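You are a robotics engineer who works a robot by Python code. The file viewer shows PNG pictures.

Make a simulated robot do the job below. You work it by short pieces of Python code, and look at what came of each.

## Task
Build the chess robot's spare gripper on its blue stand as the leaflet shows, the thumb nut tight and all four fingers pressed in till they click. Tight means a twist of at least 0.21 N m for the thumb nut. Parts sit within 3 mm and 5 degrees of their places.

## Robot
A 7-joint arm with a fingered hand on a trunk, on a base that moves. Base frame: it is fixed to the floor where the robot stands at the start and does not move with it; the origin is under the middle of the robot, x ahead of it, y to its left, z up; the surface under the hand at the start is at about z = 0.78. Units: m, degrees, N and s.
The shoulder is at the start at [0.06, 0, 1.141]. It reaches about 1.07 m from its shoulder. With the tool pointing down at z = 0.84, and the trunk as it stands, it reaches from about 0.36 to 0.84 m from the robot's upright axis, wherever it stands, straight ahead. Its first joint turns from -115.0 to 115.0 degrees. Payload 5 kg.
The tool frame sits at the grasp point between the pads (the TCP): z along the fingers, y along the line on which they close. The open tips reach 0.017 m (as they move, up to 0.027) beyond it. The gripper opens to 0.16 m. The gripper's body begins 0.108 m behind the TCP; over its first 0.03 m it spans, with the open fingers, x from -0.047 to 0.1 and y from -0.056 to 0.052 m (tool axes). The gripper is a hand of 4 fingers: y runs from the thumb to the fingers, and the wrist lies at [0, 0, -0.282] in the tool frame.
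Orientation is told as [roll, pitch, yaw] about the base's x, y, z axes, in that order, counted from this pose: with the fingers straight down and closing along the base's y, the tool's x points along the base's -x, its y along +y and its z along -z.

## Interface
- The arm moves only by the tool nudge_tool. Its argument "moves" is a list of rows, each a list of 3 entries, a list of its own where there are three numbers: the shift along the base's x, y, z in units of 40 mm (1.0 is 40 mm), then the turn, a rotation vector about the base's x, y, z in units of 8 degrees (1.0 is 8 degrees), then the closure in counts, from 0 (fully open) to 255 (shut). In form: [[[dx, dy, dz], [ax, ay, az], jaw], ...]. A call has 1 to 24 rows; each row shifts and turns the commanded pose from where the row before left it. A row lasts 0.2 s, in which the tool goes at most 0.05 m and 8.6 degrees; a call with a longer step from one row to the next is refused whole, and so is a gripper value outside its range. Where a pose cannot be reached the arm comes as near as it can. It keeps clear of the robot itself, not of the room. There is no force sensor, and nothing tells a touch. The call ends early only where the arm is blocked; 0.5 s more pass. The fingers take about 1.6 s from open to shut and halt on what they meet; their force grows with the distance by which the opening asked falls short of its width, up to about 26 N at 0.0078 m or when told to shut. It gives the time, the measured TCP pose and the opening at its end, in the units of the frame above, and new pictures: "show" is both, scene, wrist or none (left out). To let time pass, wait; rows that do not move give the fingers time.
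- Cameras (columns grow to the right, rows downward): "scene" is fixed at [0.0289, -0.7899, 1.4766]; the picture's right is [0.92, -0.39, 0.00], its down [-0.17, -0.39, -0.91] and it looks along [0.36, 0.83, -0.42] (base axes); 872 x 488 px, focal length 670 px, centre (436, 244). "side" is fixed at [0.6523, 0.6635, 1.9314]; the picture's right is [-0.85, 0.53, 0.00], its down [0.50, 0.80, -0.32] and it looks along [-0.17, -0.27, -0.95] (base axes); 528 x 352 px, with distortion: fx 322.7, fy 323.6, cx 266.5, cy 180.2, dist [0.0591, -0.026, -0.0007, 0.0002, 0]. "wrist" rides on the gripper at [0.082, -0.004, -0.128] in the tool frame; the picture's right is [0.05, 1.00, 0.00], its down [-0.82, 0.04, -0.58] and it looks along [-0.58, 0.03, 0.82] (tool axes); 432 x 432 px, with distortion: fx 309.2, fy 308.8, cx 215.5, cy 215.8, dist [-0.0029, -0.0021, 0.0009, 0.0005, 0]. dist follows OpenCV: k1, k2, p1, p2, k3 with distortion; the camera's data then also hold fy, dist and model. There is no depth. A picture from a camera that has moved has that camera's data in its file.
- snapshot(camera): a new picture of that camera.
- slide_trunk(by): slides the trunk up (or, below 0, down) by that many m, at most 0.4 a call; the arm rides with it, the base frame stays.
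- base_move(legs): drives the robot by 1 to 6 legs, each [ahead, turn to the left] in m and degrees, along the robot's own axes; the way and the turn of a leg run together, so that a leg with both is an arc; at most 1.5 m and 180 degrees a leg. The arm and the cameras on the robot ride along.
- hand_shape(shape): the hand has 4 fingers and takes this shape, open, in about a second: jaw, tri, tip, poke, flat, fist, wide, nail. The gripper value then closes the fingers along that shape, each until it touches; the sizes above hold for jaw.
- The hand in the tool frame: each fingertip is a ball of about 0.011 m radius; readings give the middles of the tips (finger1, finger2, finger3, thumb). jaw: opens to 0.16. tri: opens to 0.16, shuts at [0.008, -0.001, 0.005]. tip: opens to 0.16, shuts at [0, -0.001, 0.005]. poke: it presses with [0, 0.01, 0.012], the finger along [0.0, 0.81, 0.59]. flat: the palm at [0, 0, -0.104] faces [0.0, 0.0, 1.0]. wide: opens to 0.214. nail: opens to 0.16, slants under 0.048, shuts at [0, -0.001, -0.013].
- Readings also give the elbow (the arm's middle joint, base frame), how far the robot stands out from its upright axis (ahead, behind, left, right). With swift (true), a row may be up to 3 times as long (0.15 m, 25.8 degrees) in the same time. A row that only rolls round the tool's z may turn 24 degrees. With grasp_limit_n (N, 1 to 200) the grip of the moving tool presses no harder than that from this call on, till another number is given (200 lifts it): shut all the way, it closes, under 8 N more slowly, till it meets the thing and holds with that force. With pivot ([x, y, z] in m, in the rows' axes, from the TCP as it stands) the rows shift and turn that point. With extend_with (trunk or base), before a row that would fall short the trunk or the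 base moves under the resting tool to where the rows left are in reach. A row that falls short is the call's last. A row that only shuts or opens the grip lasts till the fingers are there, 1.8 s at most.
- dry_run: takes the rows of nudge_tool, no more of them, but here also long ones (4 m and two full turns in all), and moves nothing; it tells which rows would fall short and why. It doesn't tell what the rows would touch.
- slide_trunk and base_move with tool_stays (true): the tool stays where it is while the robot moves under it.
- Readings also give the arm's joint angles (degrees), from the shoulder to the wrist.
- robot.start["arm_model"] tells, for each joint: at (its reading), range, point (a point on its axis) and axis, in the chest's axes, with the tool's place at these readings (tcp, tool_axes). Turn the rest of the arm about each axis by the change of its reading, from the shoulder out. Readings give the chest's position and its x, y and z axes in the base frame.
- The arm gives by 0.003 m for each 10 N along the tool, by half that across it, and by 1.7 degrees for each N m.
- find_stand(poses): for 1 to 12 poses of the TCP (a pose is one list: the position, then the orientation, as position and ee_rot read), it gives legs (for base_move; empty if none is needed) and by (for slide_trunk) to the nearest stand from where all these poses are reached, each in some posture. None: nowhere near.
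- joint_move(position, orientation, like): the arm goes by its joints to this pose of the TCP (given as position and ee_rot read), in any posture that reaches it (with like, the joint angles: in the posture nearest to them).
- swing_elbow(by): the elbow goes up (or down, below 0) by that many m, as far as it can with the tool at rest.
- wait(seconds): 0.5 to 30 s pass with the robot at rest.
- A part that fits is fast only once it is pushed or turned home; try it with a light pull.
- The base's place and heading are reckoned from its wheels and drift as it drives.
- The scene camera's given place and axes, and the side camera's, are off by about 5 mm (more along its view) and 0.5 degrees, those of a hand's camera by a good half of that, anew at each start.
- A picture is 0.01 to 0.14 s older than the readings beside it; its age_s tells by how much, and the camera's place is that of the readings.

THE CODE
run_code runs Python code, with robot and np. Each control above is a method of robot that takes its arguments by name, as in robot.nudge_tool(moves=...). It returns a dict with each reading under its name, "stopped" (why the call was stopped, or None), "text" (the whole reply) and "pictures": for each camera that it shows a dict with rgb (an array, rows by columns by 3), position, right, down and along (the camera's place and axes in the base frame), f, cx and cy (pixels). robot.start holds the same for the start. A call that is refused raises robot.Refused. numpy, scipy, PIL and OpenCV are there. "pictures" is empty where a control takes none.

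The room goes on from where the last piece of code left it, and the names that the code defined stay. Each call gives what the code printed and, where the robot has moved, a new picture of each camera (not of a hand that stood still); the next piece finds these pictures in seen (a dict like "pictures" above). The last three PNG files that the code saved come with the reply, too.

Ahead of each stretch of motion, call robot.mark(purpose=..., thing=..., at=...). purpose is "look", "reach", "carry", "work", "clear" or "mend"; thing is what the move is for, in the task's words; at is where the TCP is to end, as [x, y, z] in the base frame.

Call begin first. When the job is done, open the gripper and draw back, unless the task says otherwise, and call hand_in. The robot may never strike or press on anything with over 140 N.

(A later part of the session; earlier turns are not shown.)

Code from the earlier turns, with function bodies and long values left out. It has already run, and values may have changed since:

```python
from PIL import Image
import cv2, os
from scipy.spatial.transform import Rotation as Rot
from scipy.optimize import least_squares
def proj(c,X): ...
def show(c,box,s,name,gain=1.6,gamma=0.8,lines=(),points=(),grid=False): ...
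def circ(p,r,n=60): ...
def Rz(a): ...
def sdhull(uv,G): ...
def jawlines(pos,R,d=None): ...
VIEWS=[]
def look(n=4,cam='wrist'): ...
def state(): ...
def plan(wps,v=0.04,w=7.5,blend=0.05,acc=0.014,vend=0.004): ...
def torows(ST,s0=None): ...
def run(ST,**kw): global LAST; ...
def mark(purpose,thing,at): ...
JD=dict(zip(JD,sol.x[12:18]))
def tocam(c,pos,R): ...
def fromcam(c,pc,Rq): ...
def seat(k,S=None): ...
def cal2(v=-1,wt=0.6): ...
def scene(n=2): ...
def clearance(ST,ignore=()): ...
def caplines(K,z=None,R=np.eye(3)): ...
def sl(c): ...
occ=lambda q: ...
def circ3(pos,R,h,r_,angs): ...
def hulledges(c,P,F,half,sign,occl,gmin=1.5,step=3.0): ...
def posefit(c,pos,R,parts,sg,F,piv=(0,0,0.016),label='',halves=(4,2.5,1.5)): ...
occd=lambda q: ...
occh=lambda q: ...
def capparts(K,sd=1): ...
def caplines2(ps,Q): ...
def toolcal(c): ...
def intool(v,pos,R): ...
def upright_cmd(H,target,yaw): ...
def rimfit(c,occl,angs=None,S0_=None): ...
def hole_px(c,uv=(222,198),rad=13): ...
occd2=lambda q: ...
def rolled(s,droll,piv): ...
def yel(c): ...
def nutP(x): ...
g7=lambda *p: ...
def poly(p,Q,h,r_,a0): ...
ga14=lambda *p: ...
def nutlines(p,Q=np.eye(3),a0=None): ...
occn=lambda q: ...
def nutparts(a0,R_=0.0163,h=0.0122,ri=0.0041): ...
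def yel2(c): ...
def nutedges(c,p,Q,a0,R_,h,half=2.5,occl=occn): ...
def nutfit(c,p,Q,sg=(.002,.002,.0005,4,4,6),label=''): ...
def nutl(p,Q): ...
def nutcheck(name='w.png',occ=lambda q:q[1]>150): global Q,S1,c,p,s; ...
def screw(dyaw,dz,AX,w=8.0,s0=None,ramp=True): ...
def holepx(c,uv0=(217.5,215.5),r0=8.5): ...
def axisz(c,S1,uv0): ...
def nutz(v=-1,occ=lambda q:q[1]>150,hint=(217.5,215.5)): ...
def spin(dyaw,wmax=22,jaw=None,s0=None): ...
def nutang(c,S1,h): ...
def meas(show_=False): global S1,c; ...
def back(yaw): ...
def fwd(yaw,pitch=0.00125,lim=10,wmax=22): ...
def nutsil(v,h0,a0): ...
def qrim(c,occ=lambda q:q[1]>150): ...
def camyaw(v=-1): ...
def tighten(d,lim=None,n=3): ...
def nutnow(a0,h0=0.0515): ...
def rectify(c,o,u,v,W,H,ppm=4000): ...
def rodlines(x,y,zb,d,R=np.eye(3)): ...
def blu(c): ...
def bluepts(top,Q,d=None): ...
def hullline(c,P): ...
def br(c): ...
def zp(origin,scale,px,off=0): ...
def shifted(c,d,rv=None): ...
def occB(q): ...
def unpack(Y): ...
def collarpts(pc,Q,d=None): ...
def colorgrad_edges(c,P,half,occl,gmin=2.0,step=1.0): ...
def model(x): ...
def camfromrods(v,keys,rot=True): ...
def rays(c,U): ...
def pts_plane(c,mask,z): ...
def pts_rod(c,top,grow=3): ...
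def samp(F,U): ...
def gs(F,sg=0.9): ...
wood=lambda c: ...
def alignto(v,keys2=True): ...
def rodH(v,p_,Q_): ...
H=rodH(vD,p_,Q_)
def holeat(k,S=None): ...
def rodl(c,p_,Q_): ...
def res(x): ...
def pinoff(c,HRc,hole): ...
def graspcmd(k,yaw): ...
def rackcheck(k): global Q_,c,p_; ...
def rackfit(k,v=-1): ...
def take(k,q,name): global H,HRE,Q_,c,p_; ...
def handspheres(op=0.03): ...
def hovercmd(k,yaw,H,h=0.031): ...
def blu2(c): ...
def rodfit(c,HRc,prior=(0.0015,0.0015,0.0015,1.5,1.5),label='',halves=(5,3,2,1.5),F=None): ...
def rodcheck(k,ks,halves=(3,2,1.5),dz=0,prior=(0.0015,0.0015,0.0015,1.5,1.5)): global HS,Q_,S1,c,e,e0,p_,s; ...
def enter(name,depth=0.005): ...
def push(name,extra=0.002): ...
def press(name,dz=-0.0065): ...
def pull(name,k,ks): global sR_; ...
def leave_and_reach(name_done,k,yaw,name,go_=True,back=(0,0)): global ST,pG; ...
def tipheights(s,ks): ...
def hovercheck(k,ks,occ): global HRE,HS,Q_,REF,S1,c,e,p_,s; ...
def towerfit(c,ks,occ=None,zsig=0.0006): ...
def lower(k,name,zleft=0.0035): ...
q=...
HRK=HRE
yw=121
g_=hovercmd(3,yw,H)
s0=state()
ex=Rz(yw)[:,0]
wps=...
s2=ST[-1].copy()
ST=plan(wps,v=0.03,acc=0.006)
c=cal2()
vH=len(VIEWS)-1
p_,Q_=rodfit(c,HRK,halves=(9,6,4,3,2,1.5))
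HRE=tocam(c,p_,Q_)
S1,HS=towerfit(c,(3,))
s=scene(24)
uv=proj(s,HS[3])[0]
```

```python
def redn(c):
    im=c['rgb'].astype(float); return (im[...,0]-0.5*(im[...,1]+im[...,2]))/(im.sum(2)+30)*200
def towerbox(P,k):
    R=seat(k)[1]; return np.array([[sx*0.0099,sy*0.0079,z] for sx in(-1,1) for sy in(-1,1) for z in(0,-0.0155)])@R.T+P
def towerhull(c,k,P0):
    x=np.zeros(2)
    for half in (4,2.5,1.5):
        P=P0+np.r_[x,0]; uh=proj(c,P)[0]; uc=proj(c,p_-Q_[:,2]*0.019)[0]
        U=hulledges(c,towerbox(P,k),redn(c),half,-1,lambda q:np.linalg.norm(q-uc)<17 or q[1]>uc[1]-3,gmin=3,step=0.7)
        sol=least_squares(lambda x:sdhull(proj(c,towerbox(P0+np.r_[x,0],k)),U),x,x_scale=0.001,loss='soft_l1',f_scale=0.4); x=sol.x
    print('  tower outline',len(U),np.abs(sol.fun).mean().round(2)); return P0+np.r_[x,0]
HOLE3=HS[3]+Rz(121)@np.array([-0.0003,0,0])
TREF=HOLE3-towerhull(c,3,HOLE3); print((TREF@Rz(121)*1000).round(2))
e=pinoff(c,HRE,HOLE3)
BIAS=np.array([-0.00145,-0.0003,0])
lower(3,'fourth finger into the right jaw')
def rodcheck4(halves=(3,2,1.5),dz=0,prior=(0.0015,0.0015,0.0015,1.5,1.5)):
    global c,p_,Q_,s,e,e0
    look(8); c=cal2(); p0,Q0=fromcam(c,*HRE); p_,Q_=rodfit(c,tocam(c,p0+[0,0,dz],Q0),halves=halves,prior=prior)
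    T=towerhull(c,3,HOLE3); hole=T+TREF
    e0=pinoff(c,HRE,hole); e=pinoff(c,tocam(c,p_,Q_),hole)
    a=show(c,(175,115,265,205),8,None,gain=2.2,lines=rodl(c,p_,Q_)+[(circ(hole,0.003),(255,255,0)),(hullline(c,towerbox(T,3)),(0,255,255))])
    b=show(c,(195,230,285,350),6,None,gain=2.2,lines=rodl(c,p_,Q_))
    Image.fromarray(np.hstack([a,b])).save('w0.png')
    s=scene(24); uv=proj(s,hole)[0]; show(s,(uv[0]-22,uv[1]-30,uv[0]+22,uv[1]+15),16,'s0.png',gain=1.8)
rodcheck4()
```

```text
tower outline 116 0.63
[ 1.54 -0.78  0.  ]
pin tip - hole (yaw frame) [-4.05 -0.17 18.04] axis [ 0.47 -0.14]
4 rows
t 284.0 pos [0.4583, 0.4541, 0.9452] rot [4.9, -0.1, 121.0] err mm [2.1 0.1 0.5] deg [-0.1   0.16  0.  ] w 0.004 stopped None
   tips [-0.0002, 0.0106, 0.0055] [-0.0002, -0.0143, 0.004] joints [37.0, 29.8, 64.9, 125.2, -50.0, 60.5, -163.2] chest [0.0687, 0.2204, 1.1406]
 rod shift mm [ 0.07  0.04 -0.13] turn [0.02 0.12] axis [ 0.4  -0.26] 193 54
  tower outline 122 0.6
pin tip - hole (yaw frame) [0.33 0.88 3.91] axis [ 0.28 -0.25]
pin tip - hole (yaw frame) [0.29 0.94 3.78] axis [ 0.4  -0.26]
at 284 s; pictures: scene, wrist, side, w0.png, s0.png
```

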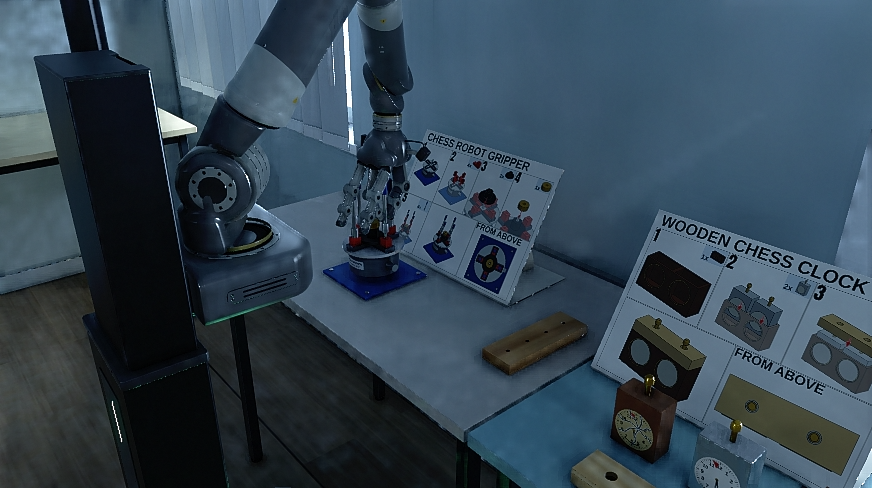

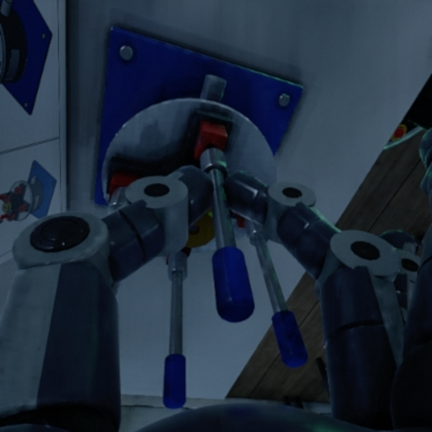

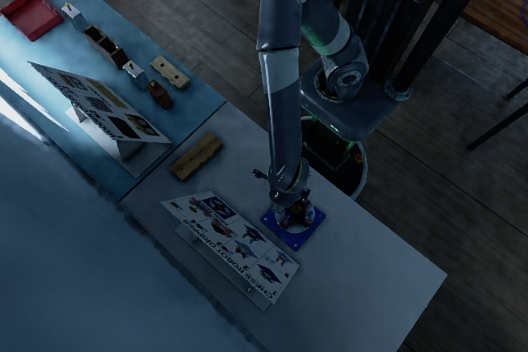

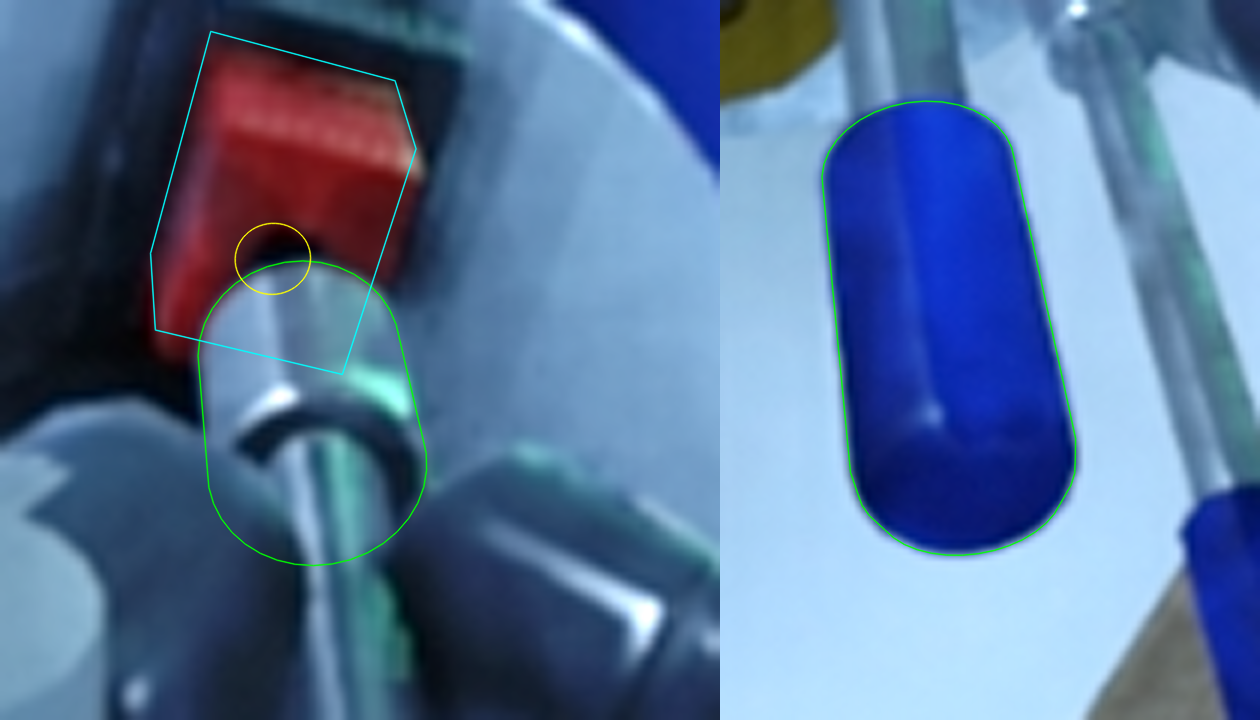

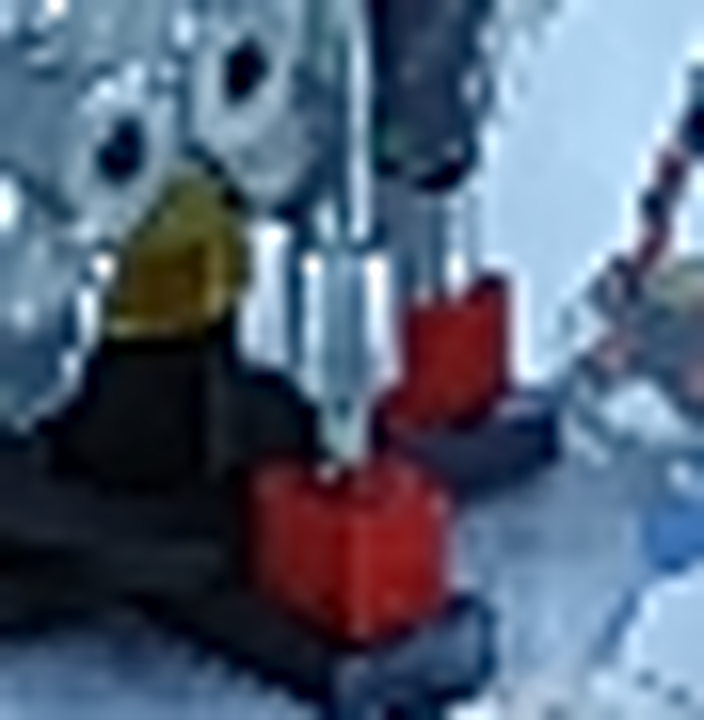

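```python
cH=cal2(vH)
def mk(poly_):
    m=np.zeros((432,432),np.uint8); cv2.fillPoly(m,[np.array(poly_,np.int32)],1); return m>0
def feat(c):
    im=c['rgb'].astype(float); sm=im.sum(2)+30
    return [gs(im[...,0]/sm*200,0.8),gs(im[...,2]/sm*200,0.8)]
FH=feat(cH); GH=np.hypot(*np.gradient(FH[0]))+np.hypot(*np.gradient(FH[1]))
regs=[(mk([(100,22),(310,75),(285,140),(270,128),(274,105),(235,90),(228,72),(198,68),(194,88),(150,93),(112,125),(100,125)]),0.787),
      (mk([(112,150),(108,140),(135,106),(170,93),(195,95),(195,102),(170,101),(140,114)]),0.857),
      (mk([(226,100),(255,118),(272,145),(266,148),(250,123),(224,108)]),0.857),
      (mk([(221,131),(228,131),(224,146),(218,145)]),HOLE3[2]),(mk([(190,148),(197,148),(198,160),(190,160)]),HOLE3[2]),(mk([(202,138),(215,138),(215,144),(202,144)]),HOLE3[2])]
PP,WW=[],[]
for i,(m,z) in enumerate(regs):
    P,U=pts_plane(cH,m&(GH>1.5),z); PP.append((P,[samp(F,U) for F in FH])); WW.append(1 if i<3 else 2)
def holeby(v=-1):
    c1=cal2(v); F=feat(c1)
    def res(x):
        cc_=shifted(c1,x[:3],x[3:]); r=[]
        for (P,f),w in zip(PP,WW):
            U=proj(cc_,P)
            for Fk,fk in zip(F,f):
                d=samp(Fk,U)-fk; r.append((d-d.mean())*w/6)
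        return np.concatenate(r+[x[3:]/np.radians(0.02)])
    best=min((least_squares(res,np.r_[d0,0,0,0],x_scale=[.001]*3+[.003]*3,loss='soft_l1') for d0 in ([0,0,0],[0.001,-0.001,0],[-0.001,0.001,0])),key=lambda s_:s_.cost)
    x=best.x; cc_=shifted(c1,x[:3],x[3:]); print('  cam',(x[:3]@Rz(121)*1000).round(2),np.degrees(x[3:]).round(2),np.std(best.fun).round(2))
    return fromcam(c1,*tocam(cc_,HOLE3,np.eye(3)))[0]
hole=holeby(); e0=pinoff(c,HRE,hole); e=pinoff(c,tocam(c,p_,Q_),hole)
a=show(c,(190,125,235,170),16,None,gain=3,gamma=0.7,lines=[(circ(hole,0.0031),(255,255,0))]); b=show(cH,(188,122,233,167),16,None,gain=3,gamma=0.7,lines=[(circ(HOLE3,0.0031),(255,255,0))])
Image.fromarray(np.hstack([b,a])).save('w0.png')
```

```text
cam [0.96 0.65 1.42] [-0.01 -0.37  0.01] 0.73
pin tip - hole (yaw frame) [-0.5  -0.37  4.97] axis [ 0.28 -0.25]
pin tip - hole (yaw frame) [-0.53 -0.32  4.84] axis [ 0.4  -0.26]
at 284 s; pictures: w0.png
```

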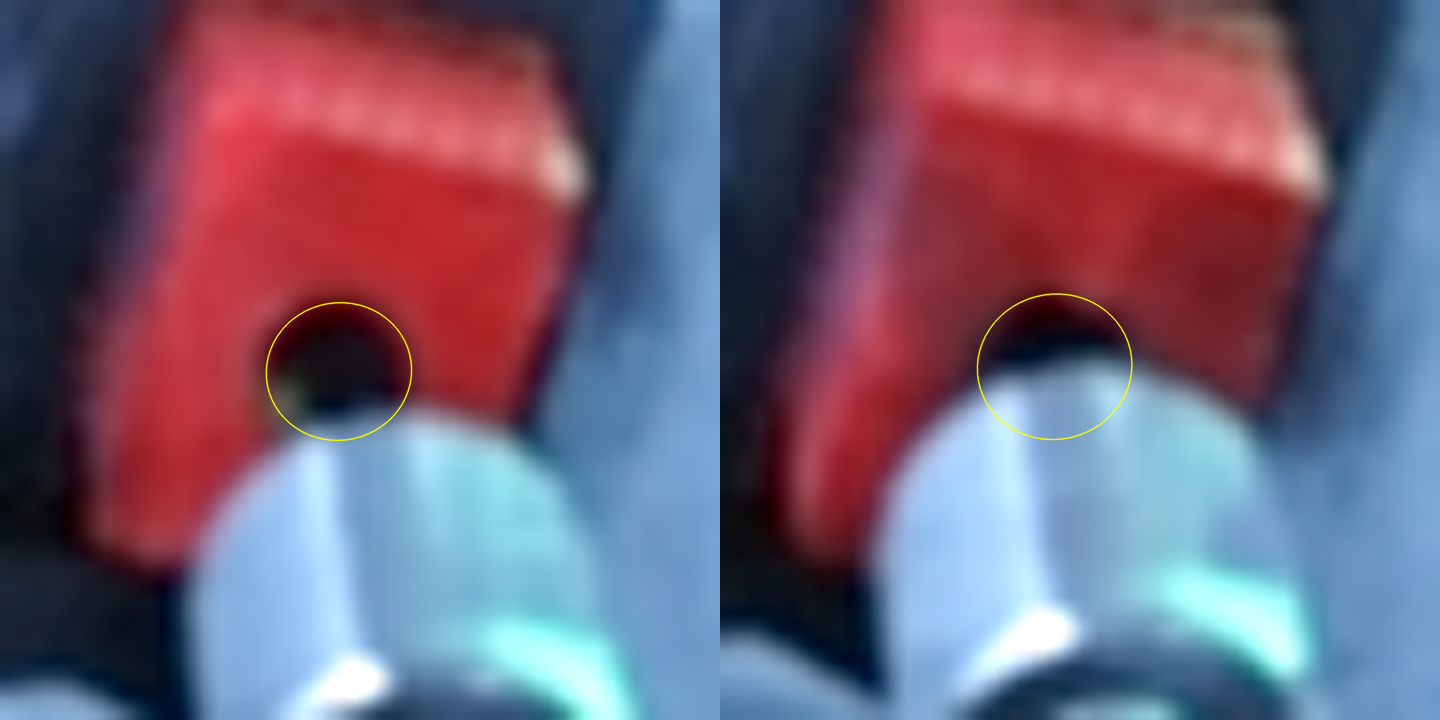

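```python
def rodcheck4(halves=(6,4,3,2,1.5),dz=0,prior=(0.0015,0.0015,0.0015,1.5,1.5)):
    global c,p_,Q_,s,e,e0
    look(8); c=cal2(); p0,Q0=fromcam(c,*HRE); p_,Q_=rodfit(c,tocam(c,p0+[0,0,dz],Q0),halves=halves,prior=prior)
    hole=holeby(); e0=pinoff(c,HRE,hole); e=pinoff(c,tocam(c,p_,Q_),hole)
    a=show(c,(175,115,265,205),8,None,gain=2.2,lines=rodl(c,p_,Q_)+[(circ(hole,0.003),(255,255,0))])
    b=show(c,(195,230,285,350),6,None,gain=2.2,lines=rodl(c,p_,Q_))
    Image.fromarray(np.hstack([a,b])).save('w0.png')
    s=scene(24); show(s,(365,180,410,255),12,'s0.png',gain=1.8)
regs=regs[:3]; PP=PP[:3]; WW=WW[:3]
e[2]=0.0042
enter('fourth finger into the right jaw'); rodcheck4()
```

```text
correction [-0.93  0.05  0.  ]
t 285.4 pos [0.4597, 0.4532, 0.9376] rot [4.9, -0.2, 121.0] err mm [3.1 0.  2.1] deg [-0.01  0.21  0.  ] w 0.004 stopped None
   tips [-0.0002, 0.0106, 0.0055] [-0.0002, -0.0143, 0.004] joints [36.2, 30.7, 63.6, 125.5, -50.9, 59.3, -162.1] chest [0.0688, 0.2204, 1.1406]
 rod shift mm [-0.17  0.08  0.22] turn [ 0.09 -0.06] axis [ 0.17 -0.37] 197 55
  cam [0.74 0.08 1.21] [-0.07 -0.2  -0.  ] 0.39
pin tip - hole (yaw frame) [-2.21 -0.72 -4.67] axis [ 0.23 -0.28]
pin tip - hole (yaw frame) [-2.33 -0.56 -4.46] axis [ 0.17 -0.37]
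at 285 s; pictures: scene, wrist, side, w0.png, s0.png
```

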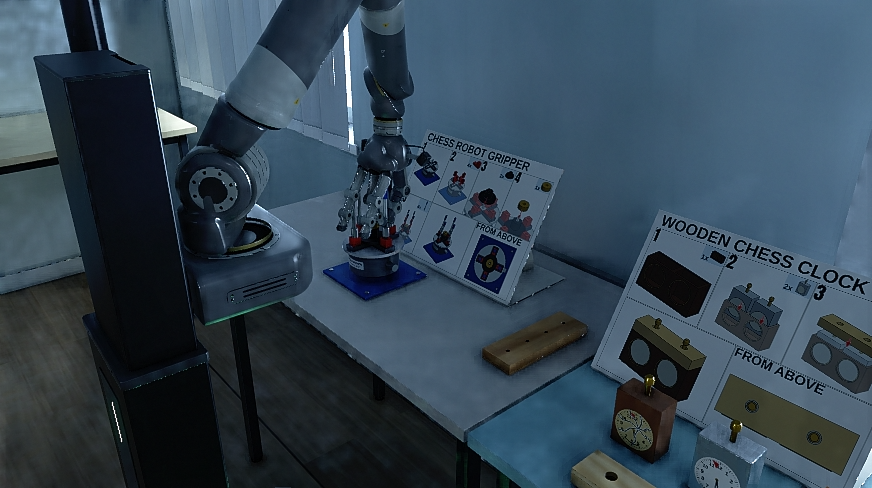

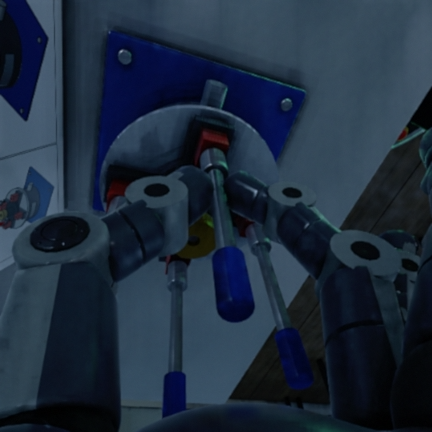

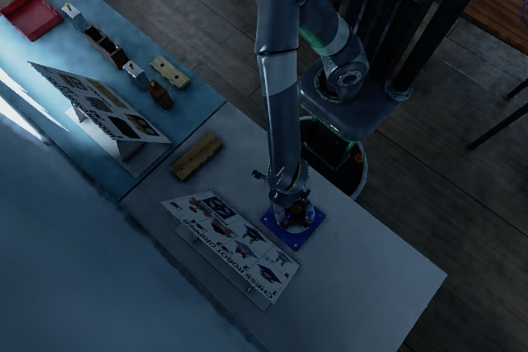

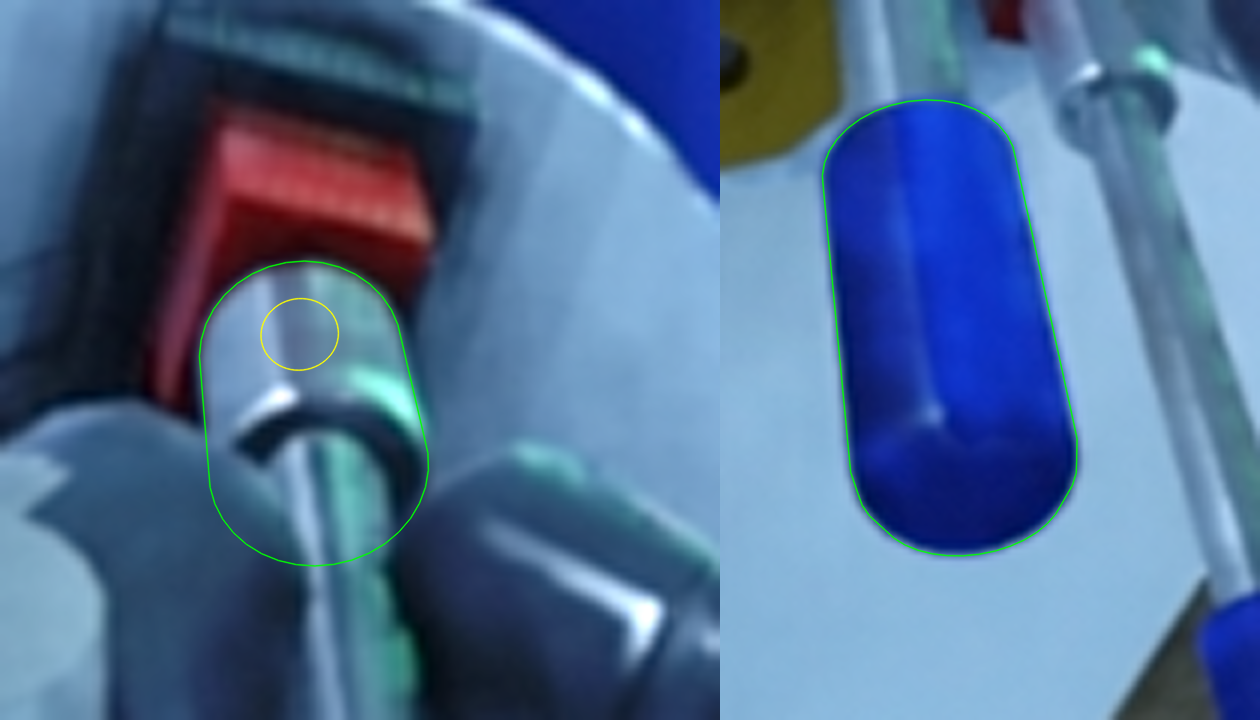

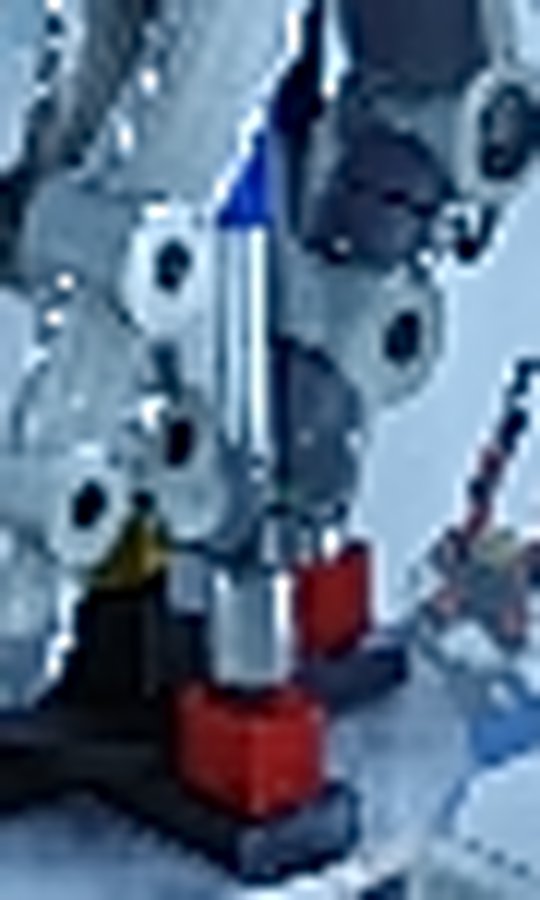

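```python
push('fourth finger',0.0015); rodcheck4(); sQ=s
```

```text
shift [0.1  0.29 0.  ] dz -7.4
t 286.9 pos [0.4588, 0.4523, 0.9303] rot [4.7, 0.0, 120.9] err mm [ 2.5 -0.8  2.3] deg [-0.08 -0.06 -0.1 ] w 0.0047 stopped None
   tips [-0.0002, 0.0106, 0.0055] [-0.0006, -0.0134, 0.0032] joints [35.2, 31.4, 62.6, 125.7, -51.7, 58.6, -161.1] chest [0.0685, 0.2202, 1.1407]
 rod shift mm [-0.03  0.61  1.41] turn [-0.77 -0.02] axis [0.35 0.6 ] 198 54
  cam [ 0.47 -0.33  1.26] [-0.   -0.07 -0.  ] 0.43
pin tip - hole (yaw frame) [ -1.61  -0.76 -10.82] axis [ 0.37 -0.17]
pin tip - hole (yaw frame) [-1.62 -0.79 -9.41] axis [0.35 0.6 ]
at 287 s; pictures: scene, wrist, side, w0.png, s0.png
```

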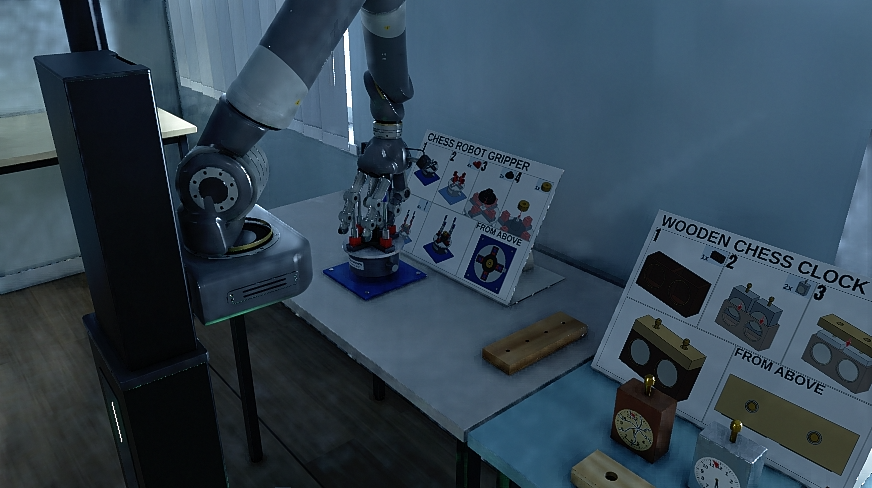

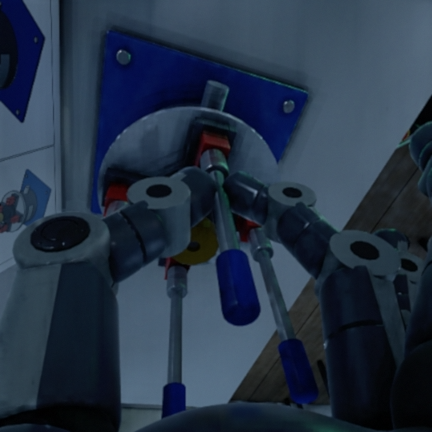

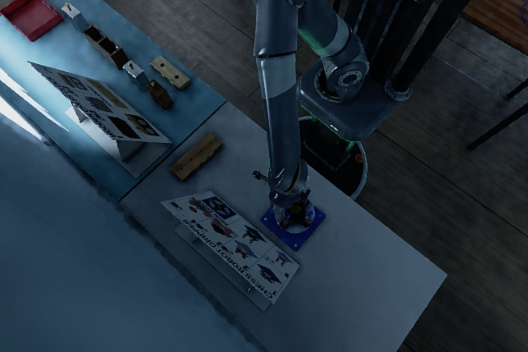

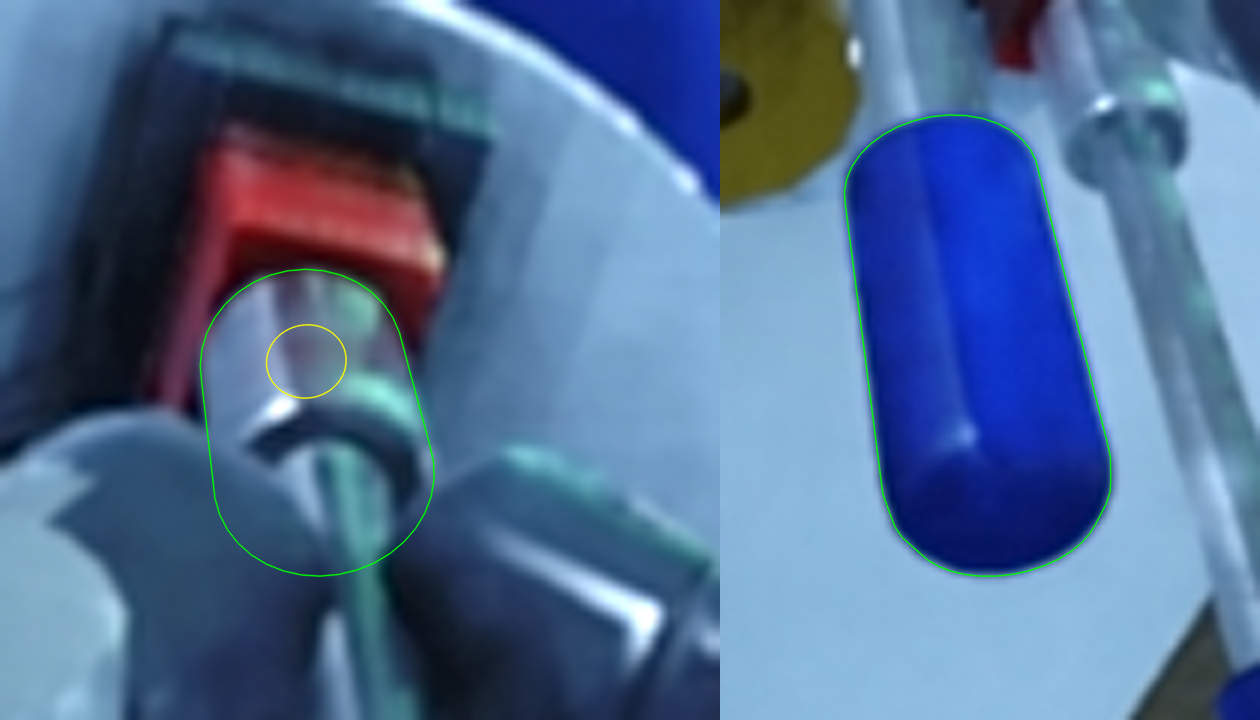

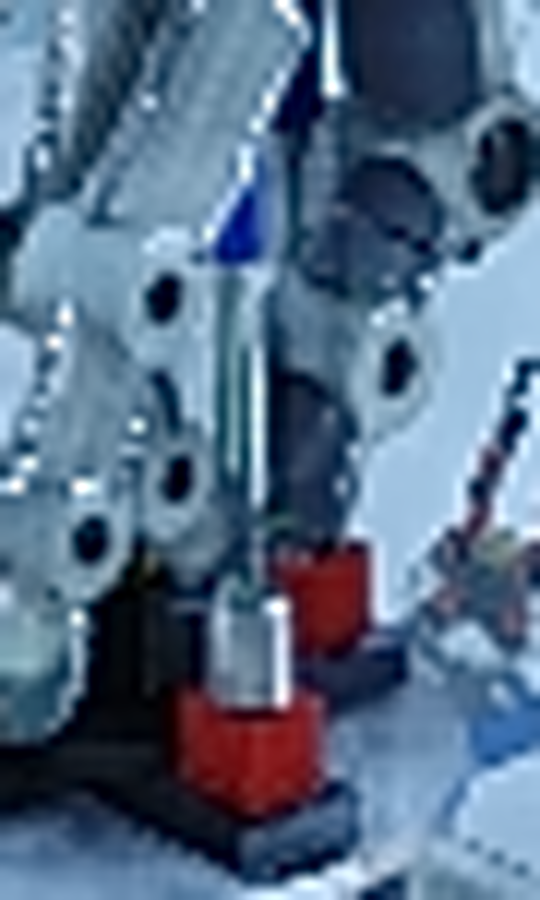

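```python
press('fourth finger',-0.0075); rodcheck4(dz=0.003); sP=s
Image.fromarray(np.hstack([show(x_,(370,190,402,252),15,None,gain=1.8) for x_ in (sQ,sP)])).save('s0.png')
```

```text
4 rows
t 288.1 pos [0.4588, 0.4533, 0.9291] rot [4.6, 0.0, 120.9] err mm [2.5 0.2 8.6] deg [-0.03 -0.15 -0.1 ] w 0.0064 stopped None
   tips [-0.0002, 0.0106, 0.0055] [0.0006, -0.0127, 0.0018] joints [34.9, 31.6, 62.3, 125.7, -52.0, 58.2, -160.6] chest [0.0677, 0.2209, 1.1396]
 rod shift mm [0.09 1.4  0.29] turn [-1.2  -0.14] axis [0.29 1.25] 199 52
  cam [ 0.55 -0.39  4.82] [ 0.01 -0.01 -0.04] 0.43
pin tip - hole (yaw frame) [ -1.77  -0.91 -12.95] axis [0.44 0.05]
pin tip - hole (yaw frame) [-1.55 -0.51 -9.64] axis [0.29 1.25]
at 288 s; pictures: scene, wrist, side, w0.png, s0.png
```

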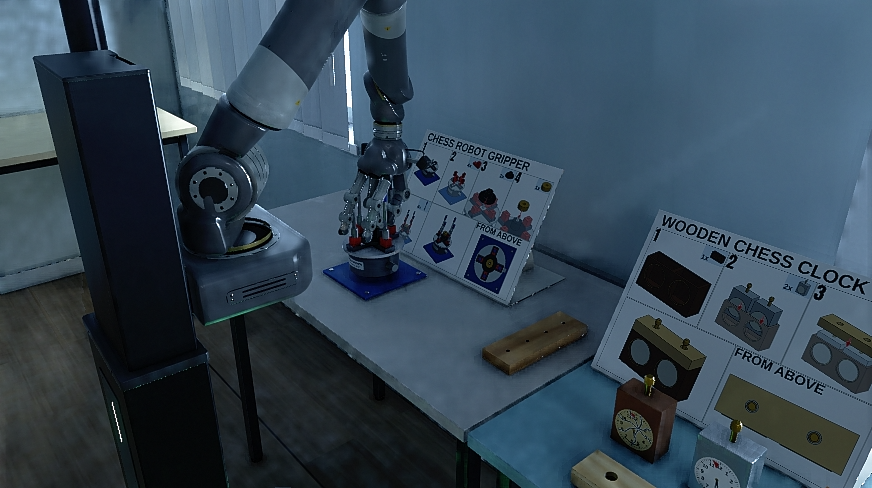

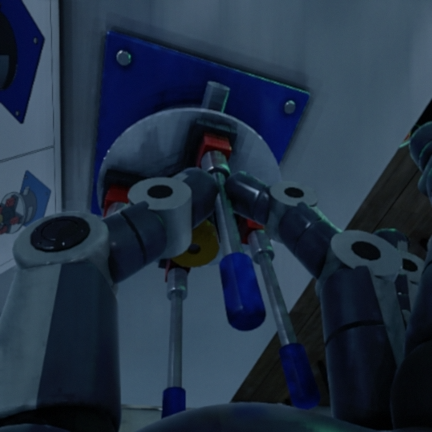

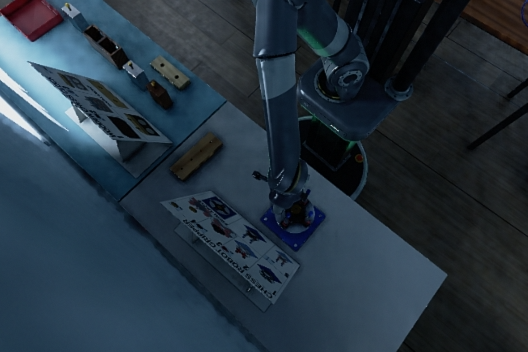

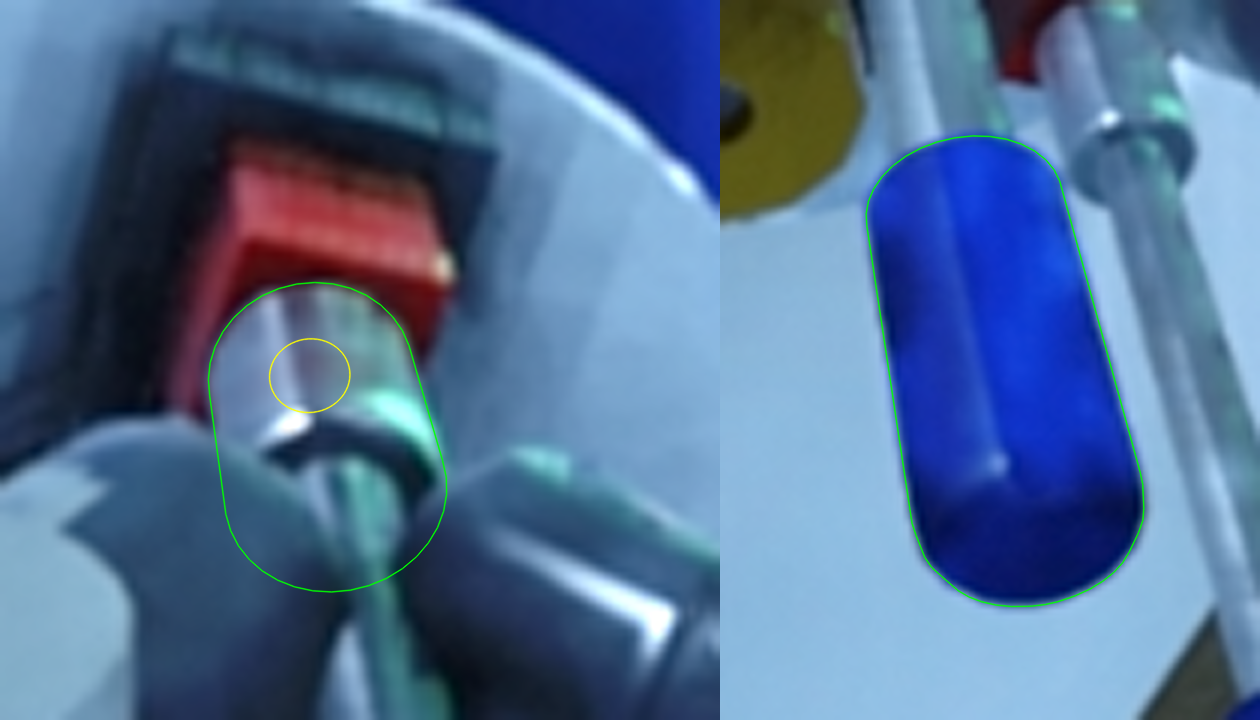

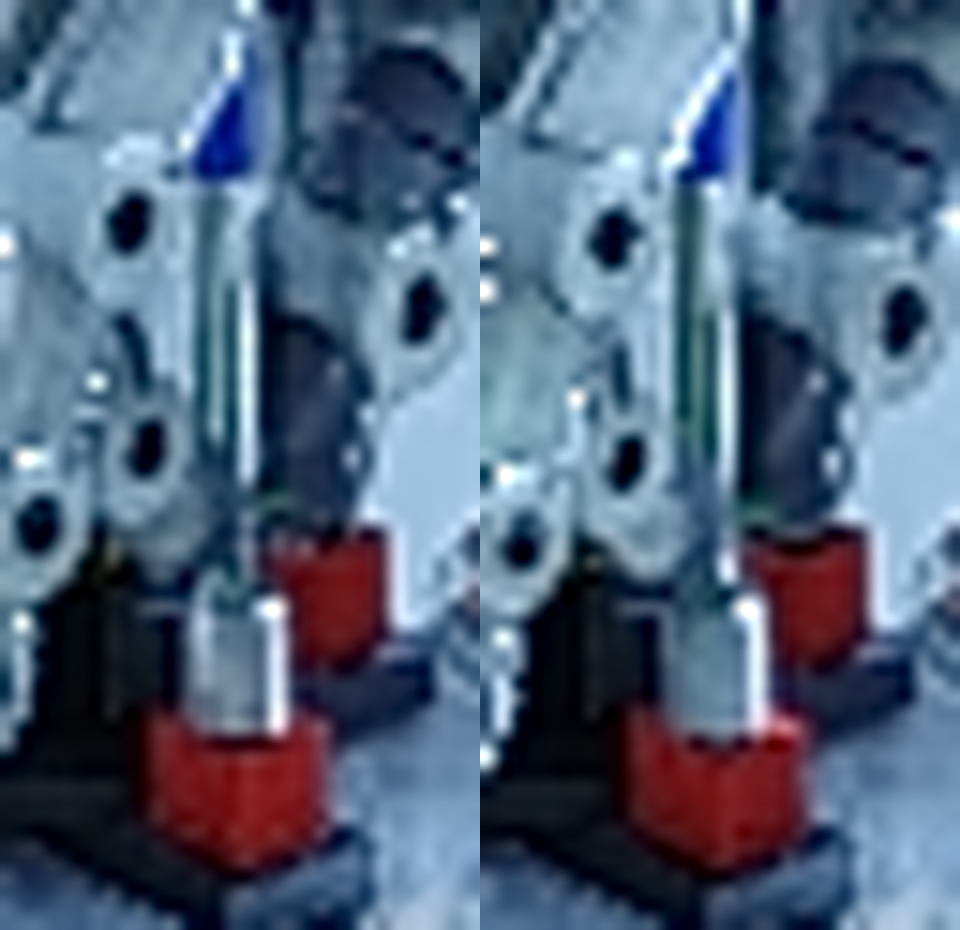

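```python
press('fourth finger',-0.0035); rodcheck4(dz=0.004,halves=(9,6,4,3,2,1.5)); sP2=s
Image.fromarray(np.hstack([show(x_,(370,190,402,252),14,None,gain=1.8) for x_ in (sQ,sP,sP2)])).save('s0.png')
```

```text
2 rows
t 288.8 pos [0.4602, 0.4544, 0.9265] rot [4.6, 0.0, 120.8] err mm [3.2 0.9 9.5] deg [-0.03 -0.15 -0.2 ] w 0.0072 stopped None
   tips [0.0008, 0.012, 0.0058] [0.0004, -0.0115, 0.0011] joints [34.5, 32.0, 61.8, 125.6, -52.3, 58.0, -160.3] chest [0.0676, 0.2208, 1.1396]
 rod shift mm [0.08 0.97 1.67] turn [-2.7   0.46] axis [0.86 2.62] 207 24
  cam [ 0.16 -0.78  5.23] [ 0.04 -0.    0.03] 0.49
pin tip - hole (yaw frame) [ -1.95  -1.79 -15.65] axis [ 0.4  -0.08]
pin tip - hole (yaw frame) [-2.25 -3.1  -9.93] axis [0.86 2.62]
at 289 s; pictures: scene, wrist, side, w0.png, s0.png
```

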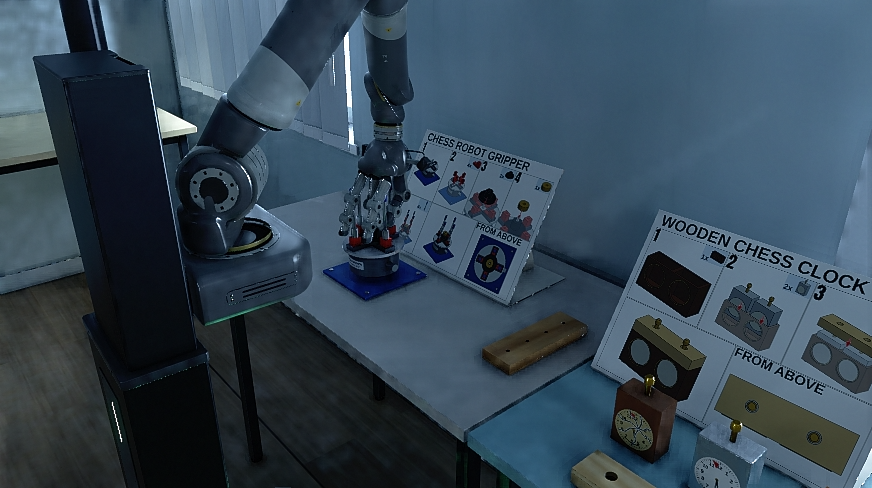

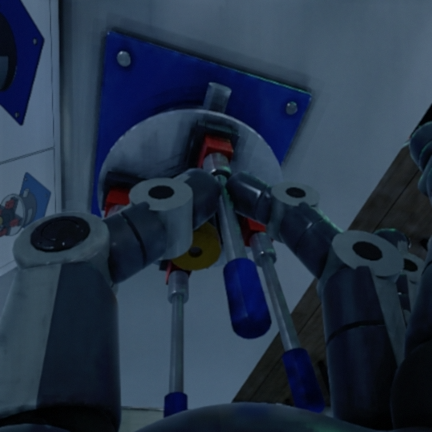

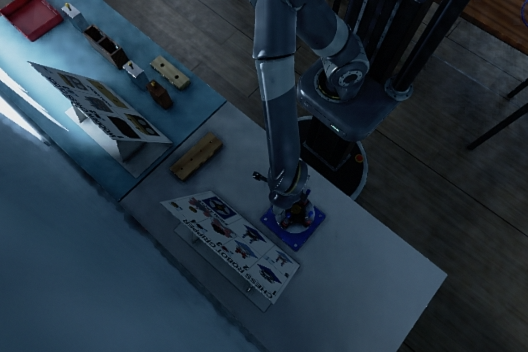

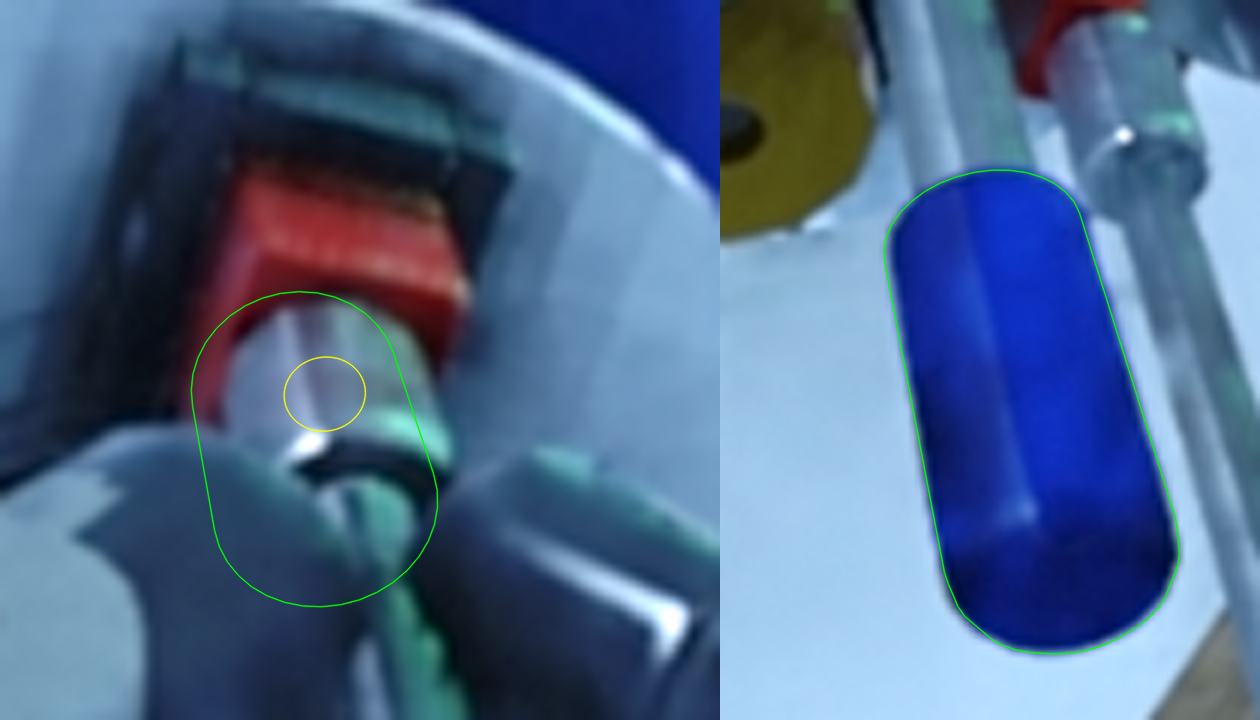

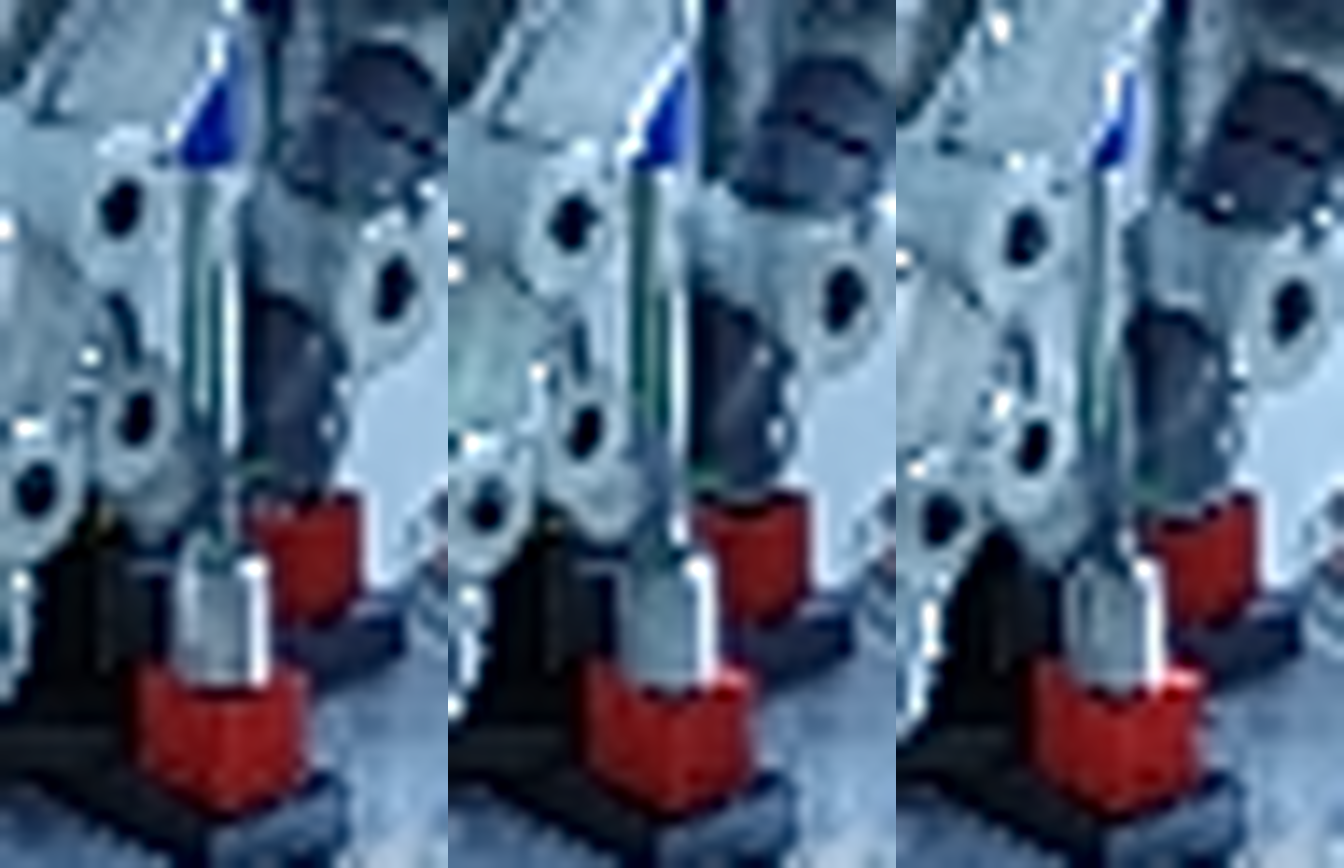

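```python
print([(i,round(v['cmd']['yaw']),round(v['cmd']['p'][2],4)) for i,v in enumerate(VIEWS)][72:])
n=len(VIEWS)
v3=[i for i,v in enumerate(VIEWS) if round(v['cmd']['yaw'])==41]; print(v3)
ims=[show(cal2(v),(190,128,240,178),9,None,gain=3,gamma=0.7) for v in (v3[-3],v3[-2],v3[-1],n-3,n-2,n-1)]
Image.fromarray(np.vstack([np.hstack(ims[:3]),np.hstack(ims[3:])])).save('a.png')
c=cal2(); p0,Q0=fromcam(c,*HRE); ax_=Rz(121)
Q0=Rot.from_rotvec(ax_@np.radians([-1.3,0,0])).as_matrix()@Q0
p_,Q_=rodfit(c,tocam(c,p0+ax_@np.array([0,0.0019,0.0055]),Q0),halves=(3,2,1.5)); hole=holeby(); e=pinoff(c,tocam(c,p_,Q_),hole)
print(rodH(-1,p_,Q_)[0])
show(c,(180,125,290,345),4,'w0.png',gain=2.2,lines=rodl(c,p_,Q_))
```

```text
[(72, 30, np.float64(0.8773)), (73, 107, np.float64(0.9571)), (74, 107, np.float64(0.9414)), (75, 107, np.float64(0.9344)), (76, 107, np.float64(0.9264)), (77, 107, np.float64(0.9194)), (78, 107, np.float64(0.9319)), (79, 20, np.float64(0.8433)), (80, 20, np.float64(0.8783)), (81, -7, np.float64(0.9593)), (82, -7, np.float64(0.9429)), (83, -7, np.float64(0.9342)), (84, -7, np.float64(0.9277)), (85, -7, np.float64(0.9212)), (86, -7, np.float64(0.9335)), (87, 36, np.float64(0.8433)), (88, 36, np.float64(0.8783)), (89, 41, np.float64(0.9569)), (90, 41, np.float64(0.9569)), (91, 41, np.float64(0.9414)), (92, 41, np.float64(0.9332)), (93, 41, np.float64(0.9266)), (94, 41, np.float64(0.9196)), (95, 41, np.float64(0.932)), (96, 50, np.float64(0.8433)), (97, 50, np.float64(0.8783)), (98, 121, np.float64(0.9592)), (99, 121, np.float64(0.9447)), (100, 121, np.float64(0.9355)), (101, 121, np.float64(0.928)), (102, 121, np.float64(0.9205)), (103, 121, np.float64(0.917))]
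[89, 90, 91, 92, 93, 94, 95]
 rod shift mm [0.36 0.14 0.32] turn [-0.04 -0.04] axis [0.36 1.26] 206 50
  cam [ 0.16 -0.78  5.23] [ 0.04 -0.    0.03] 0.49
pin tip - hole (yaw frame) [-1.55 -0.52 -9.83] axis [0.36 1.26]
[ 0.0003 -0.0026  0.0355]
at 289 s; pictures: a.png, w0.png
```

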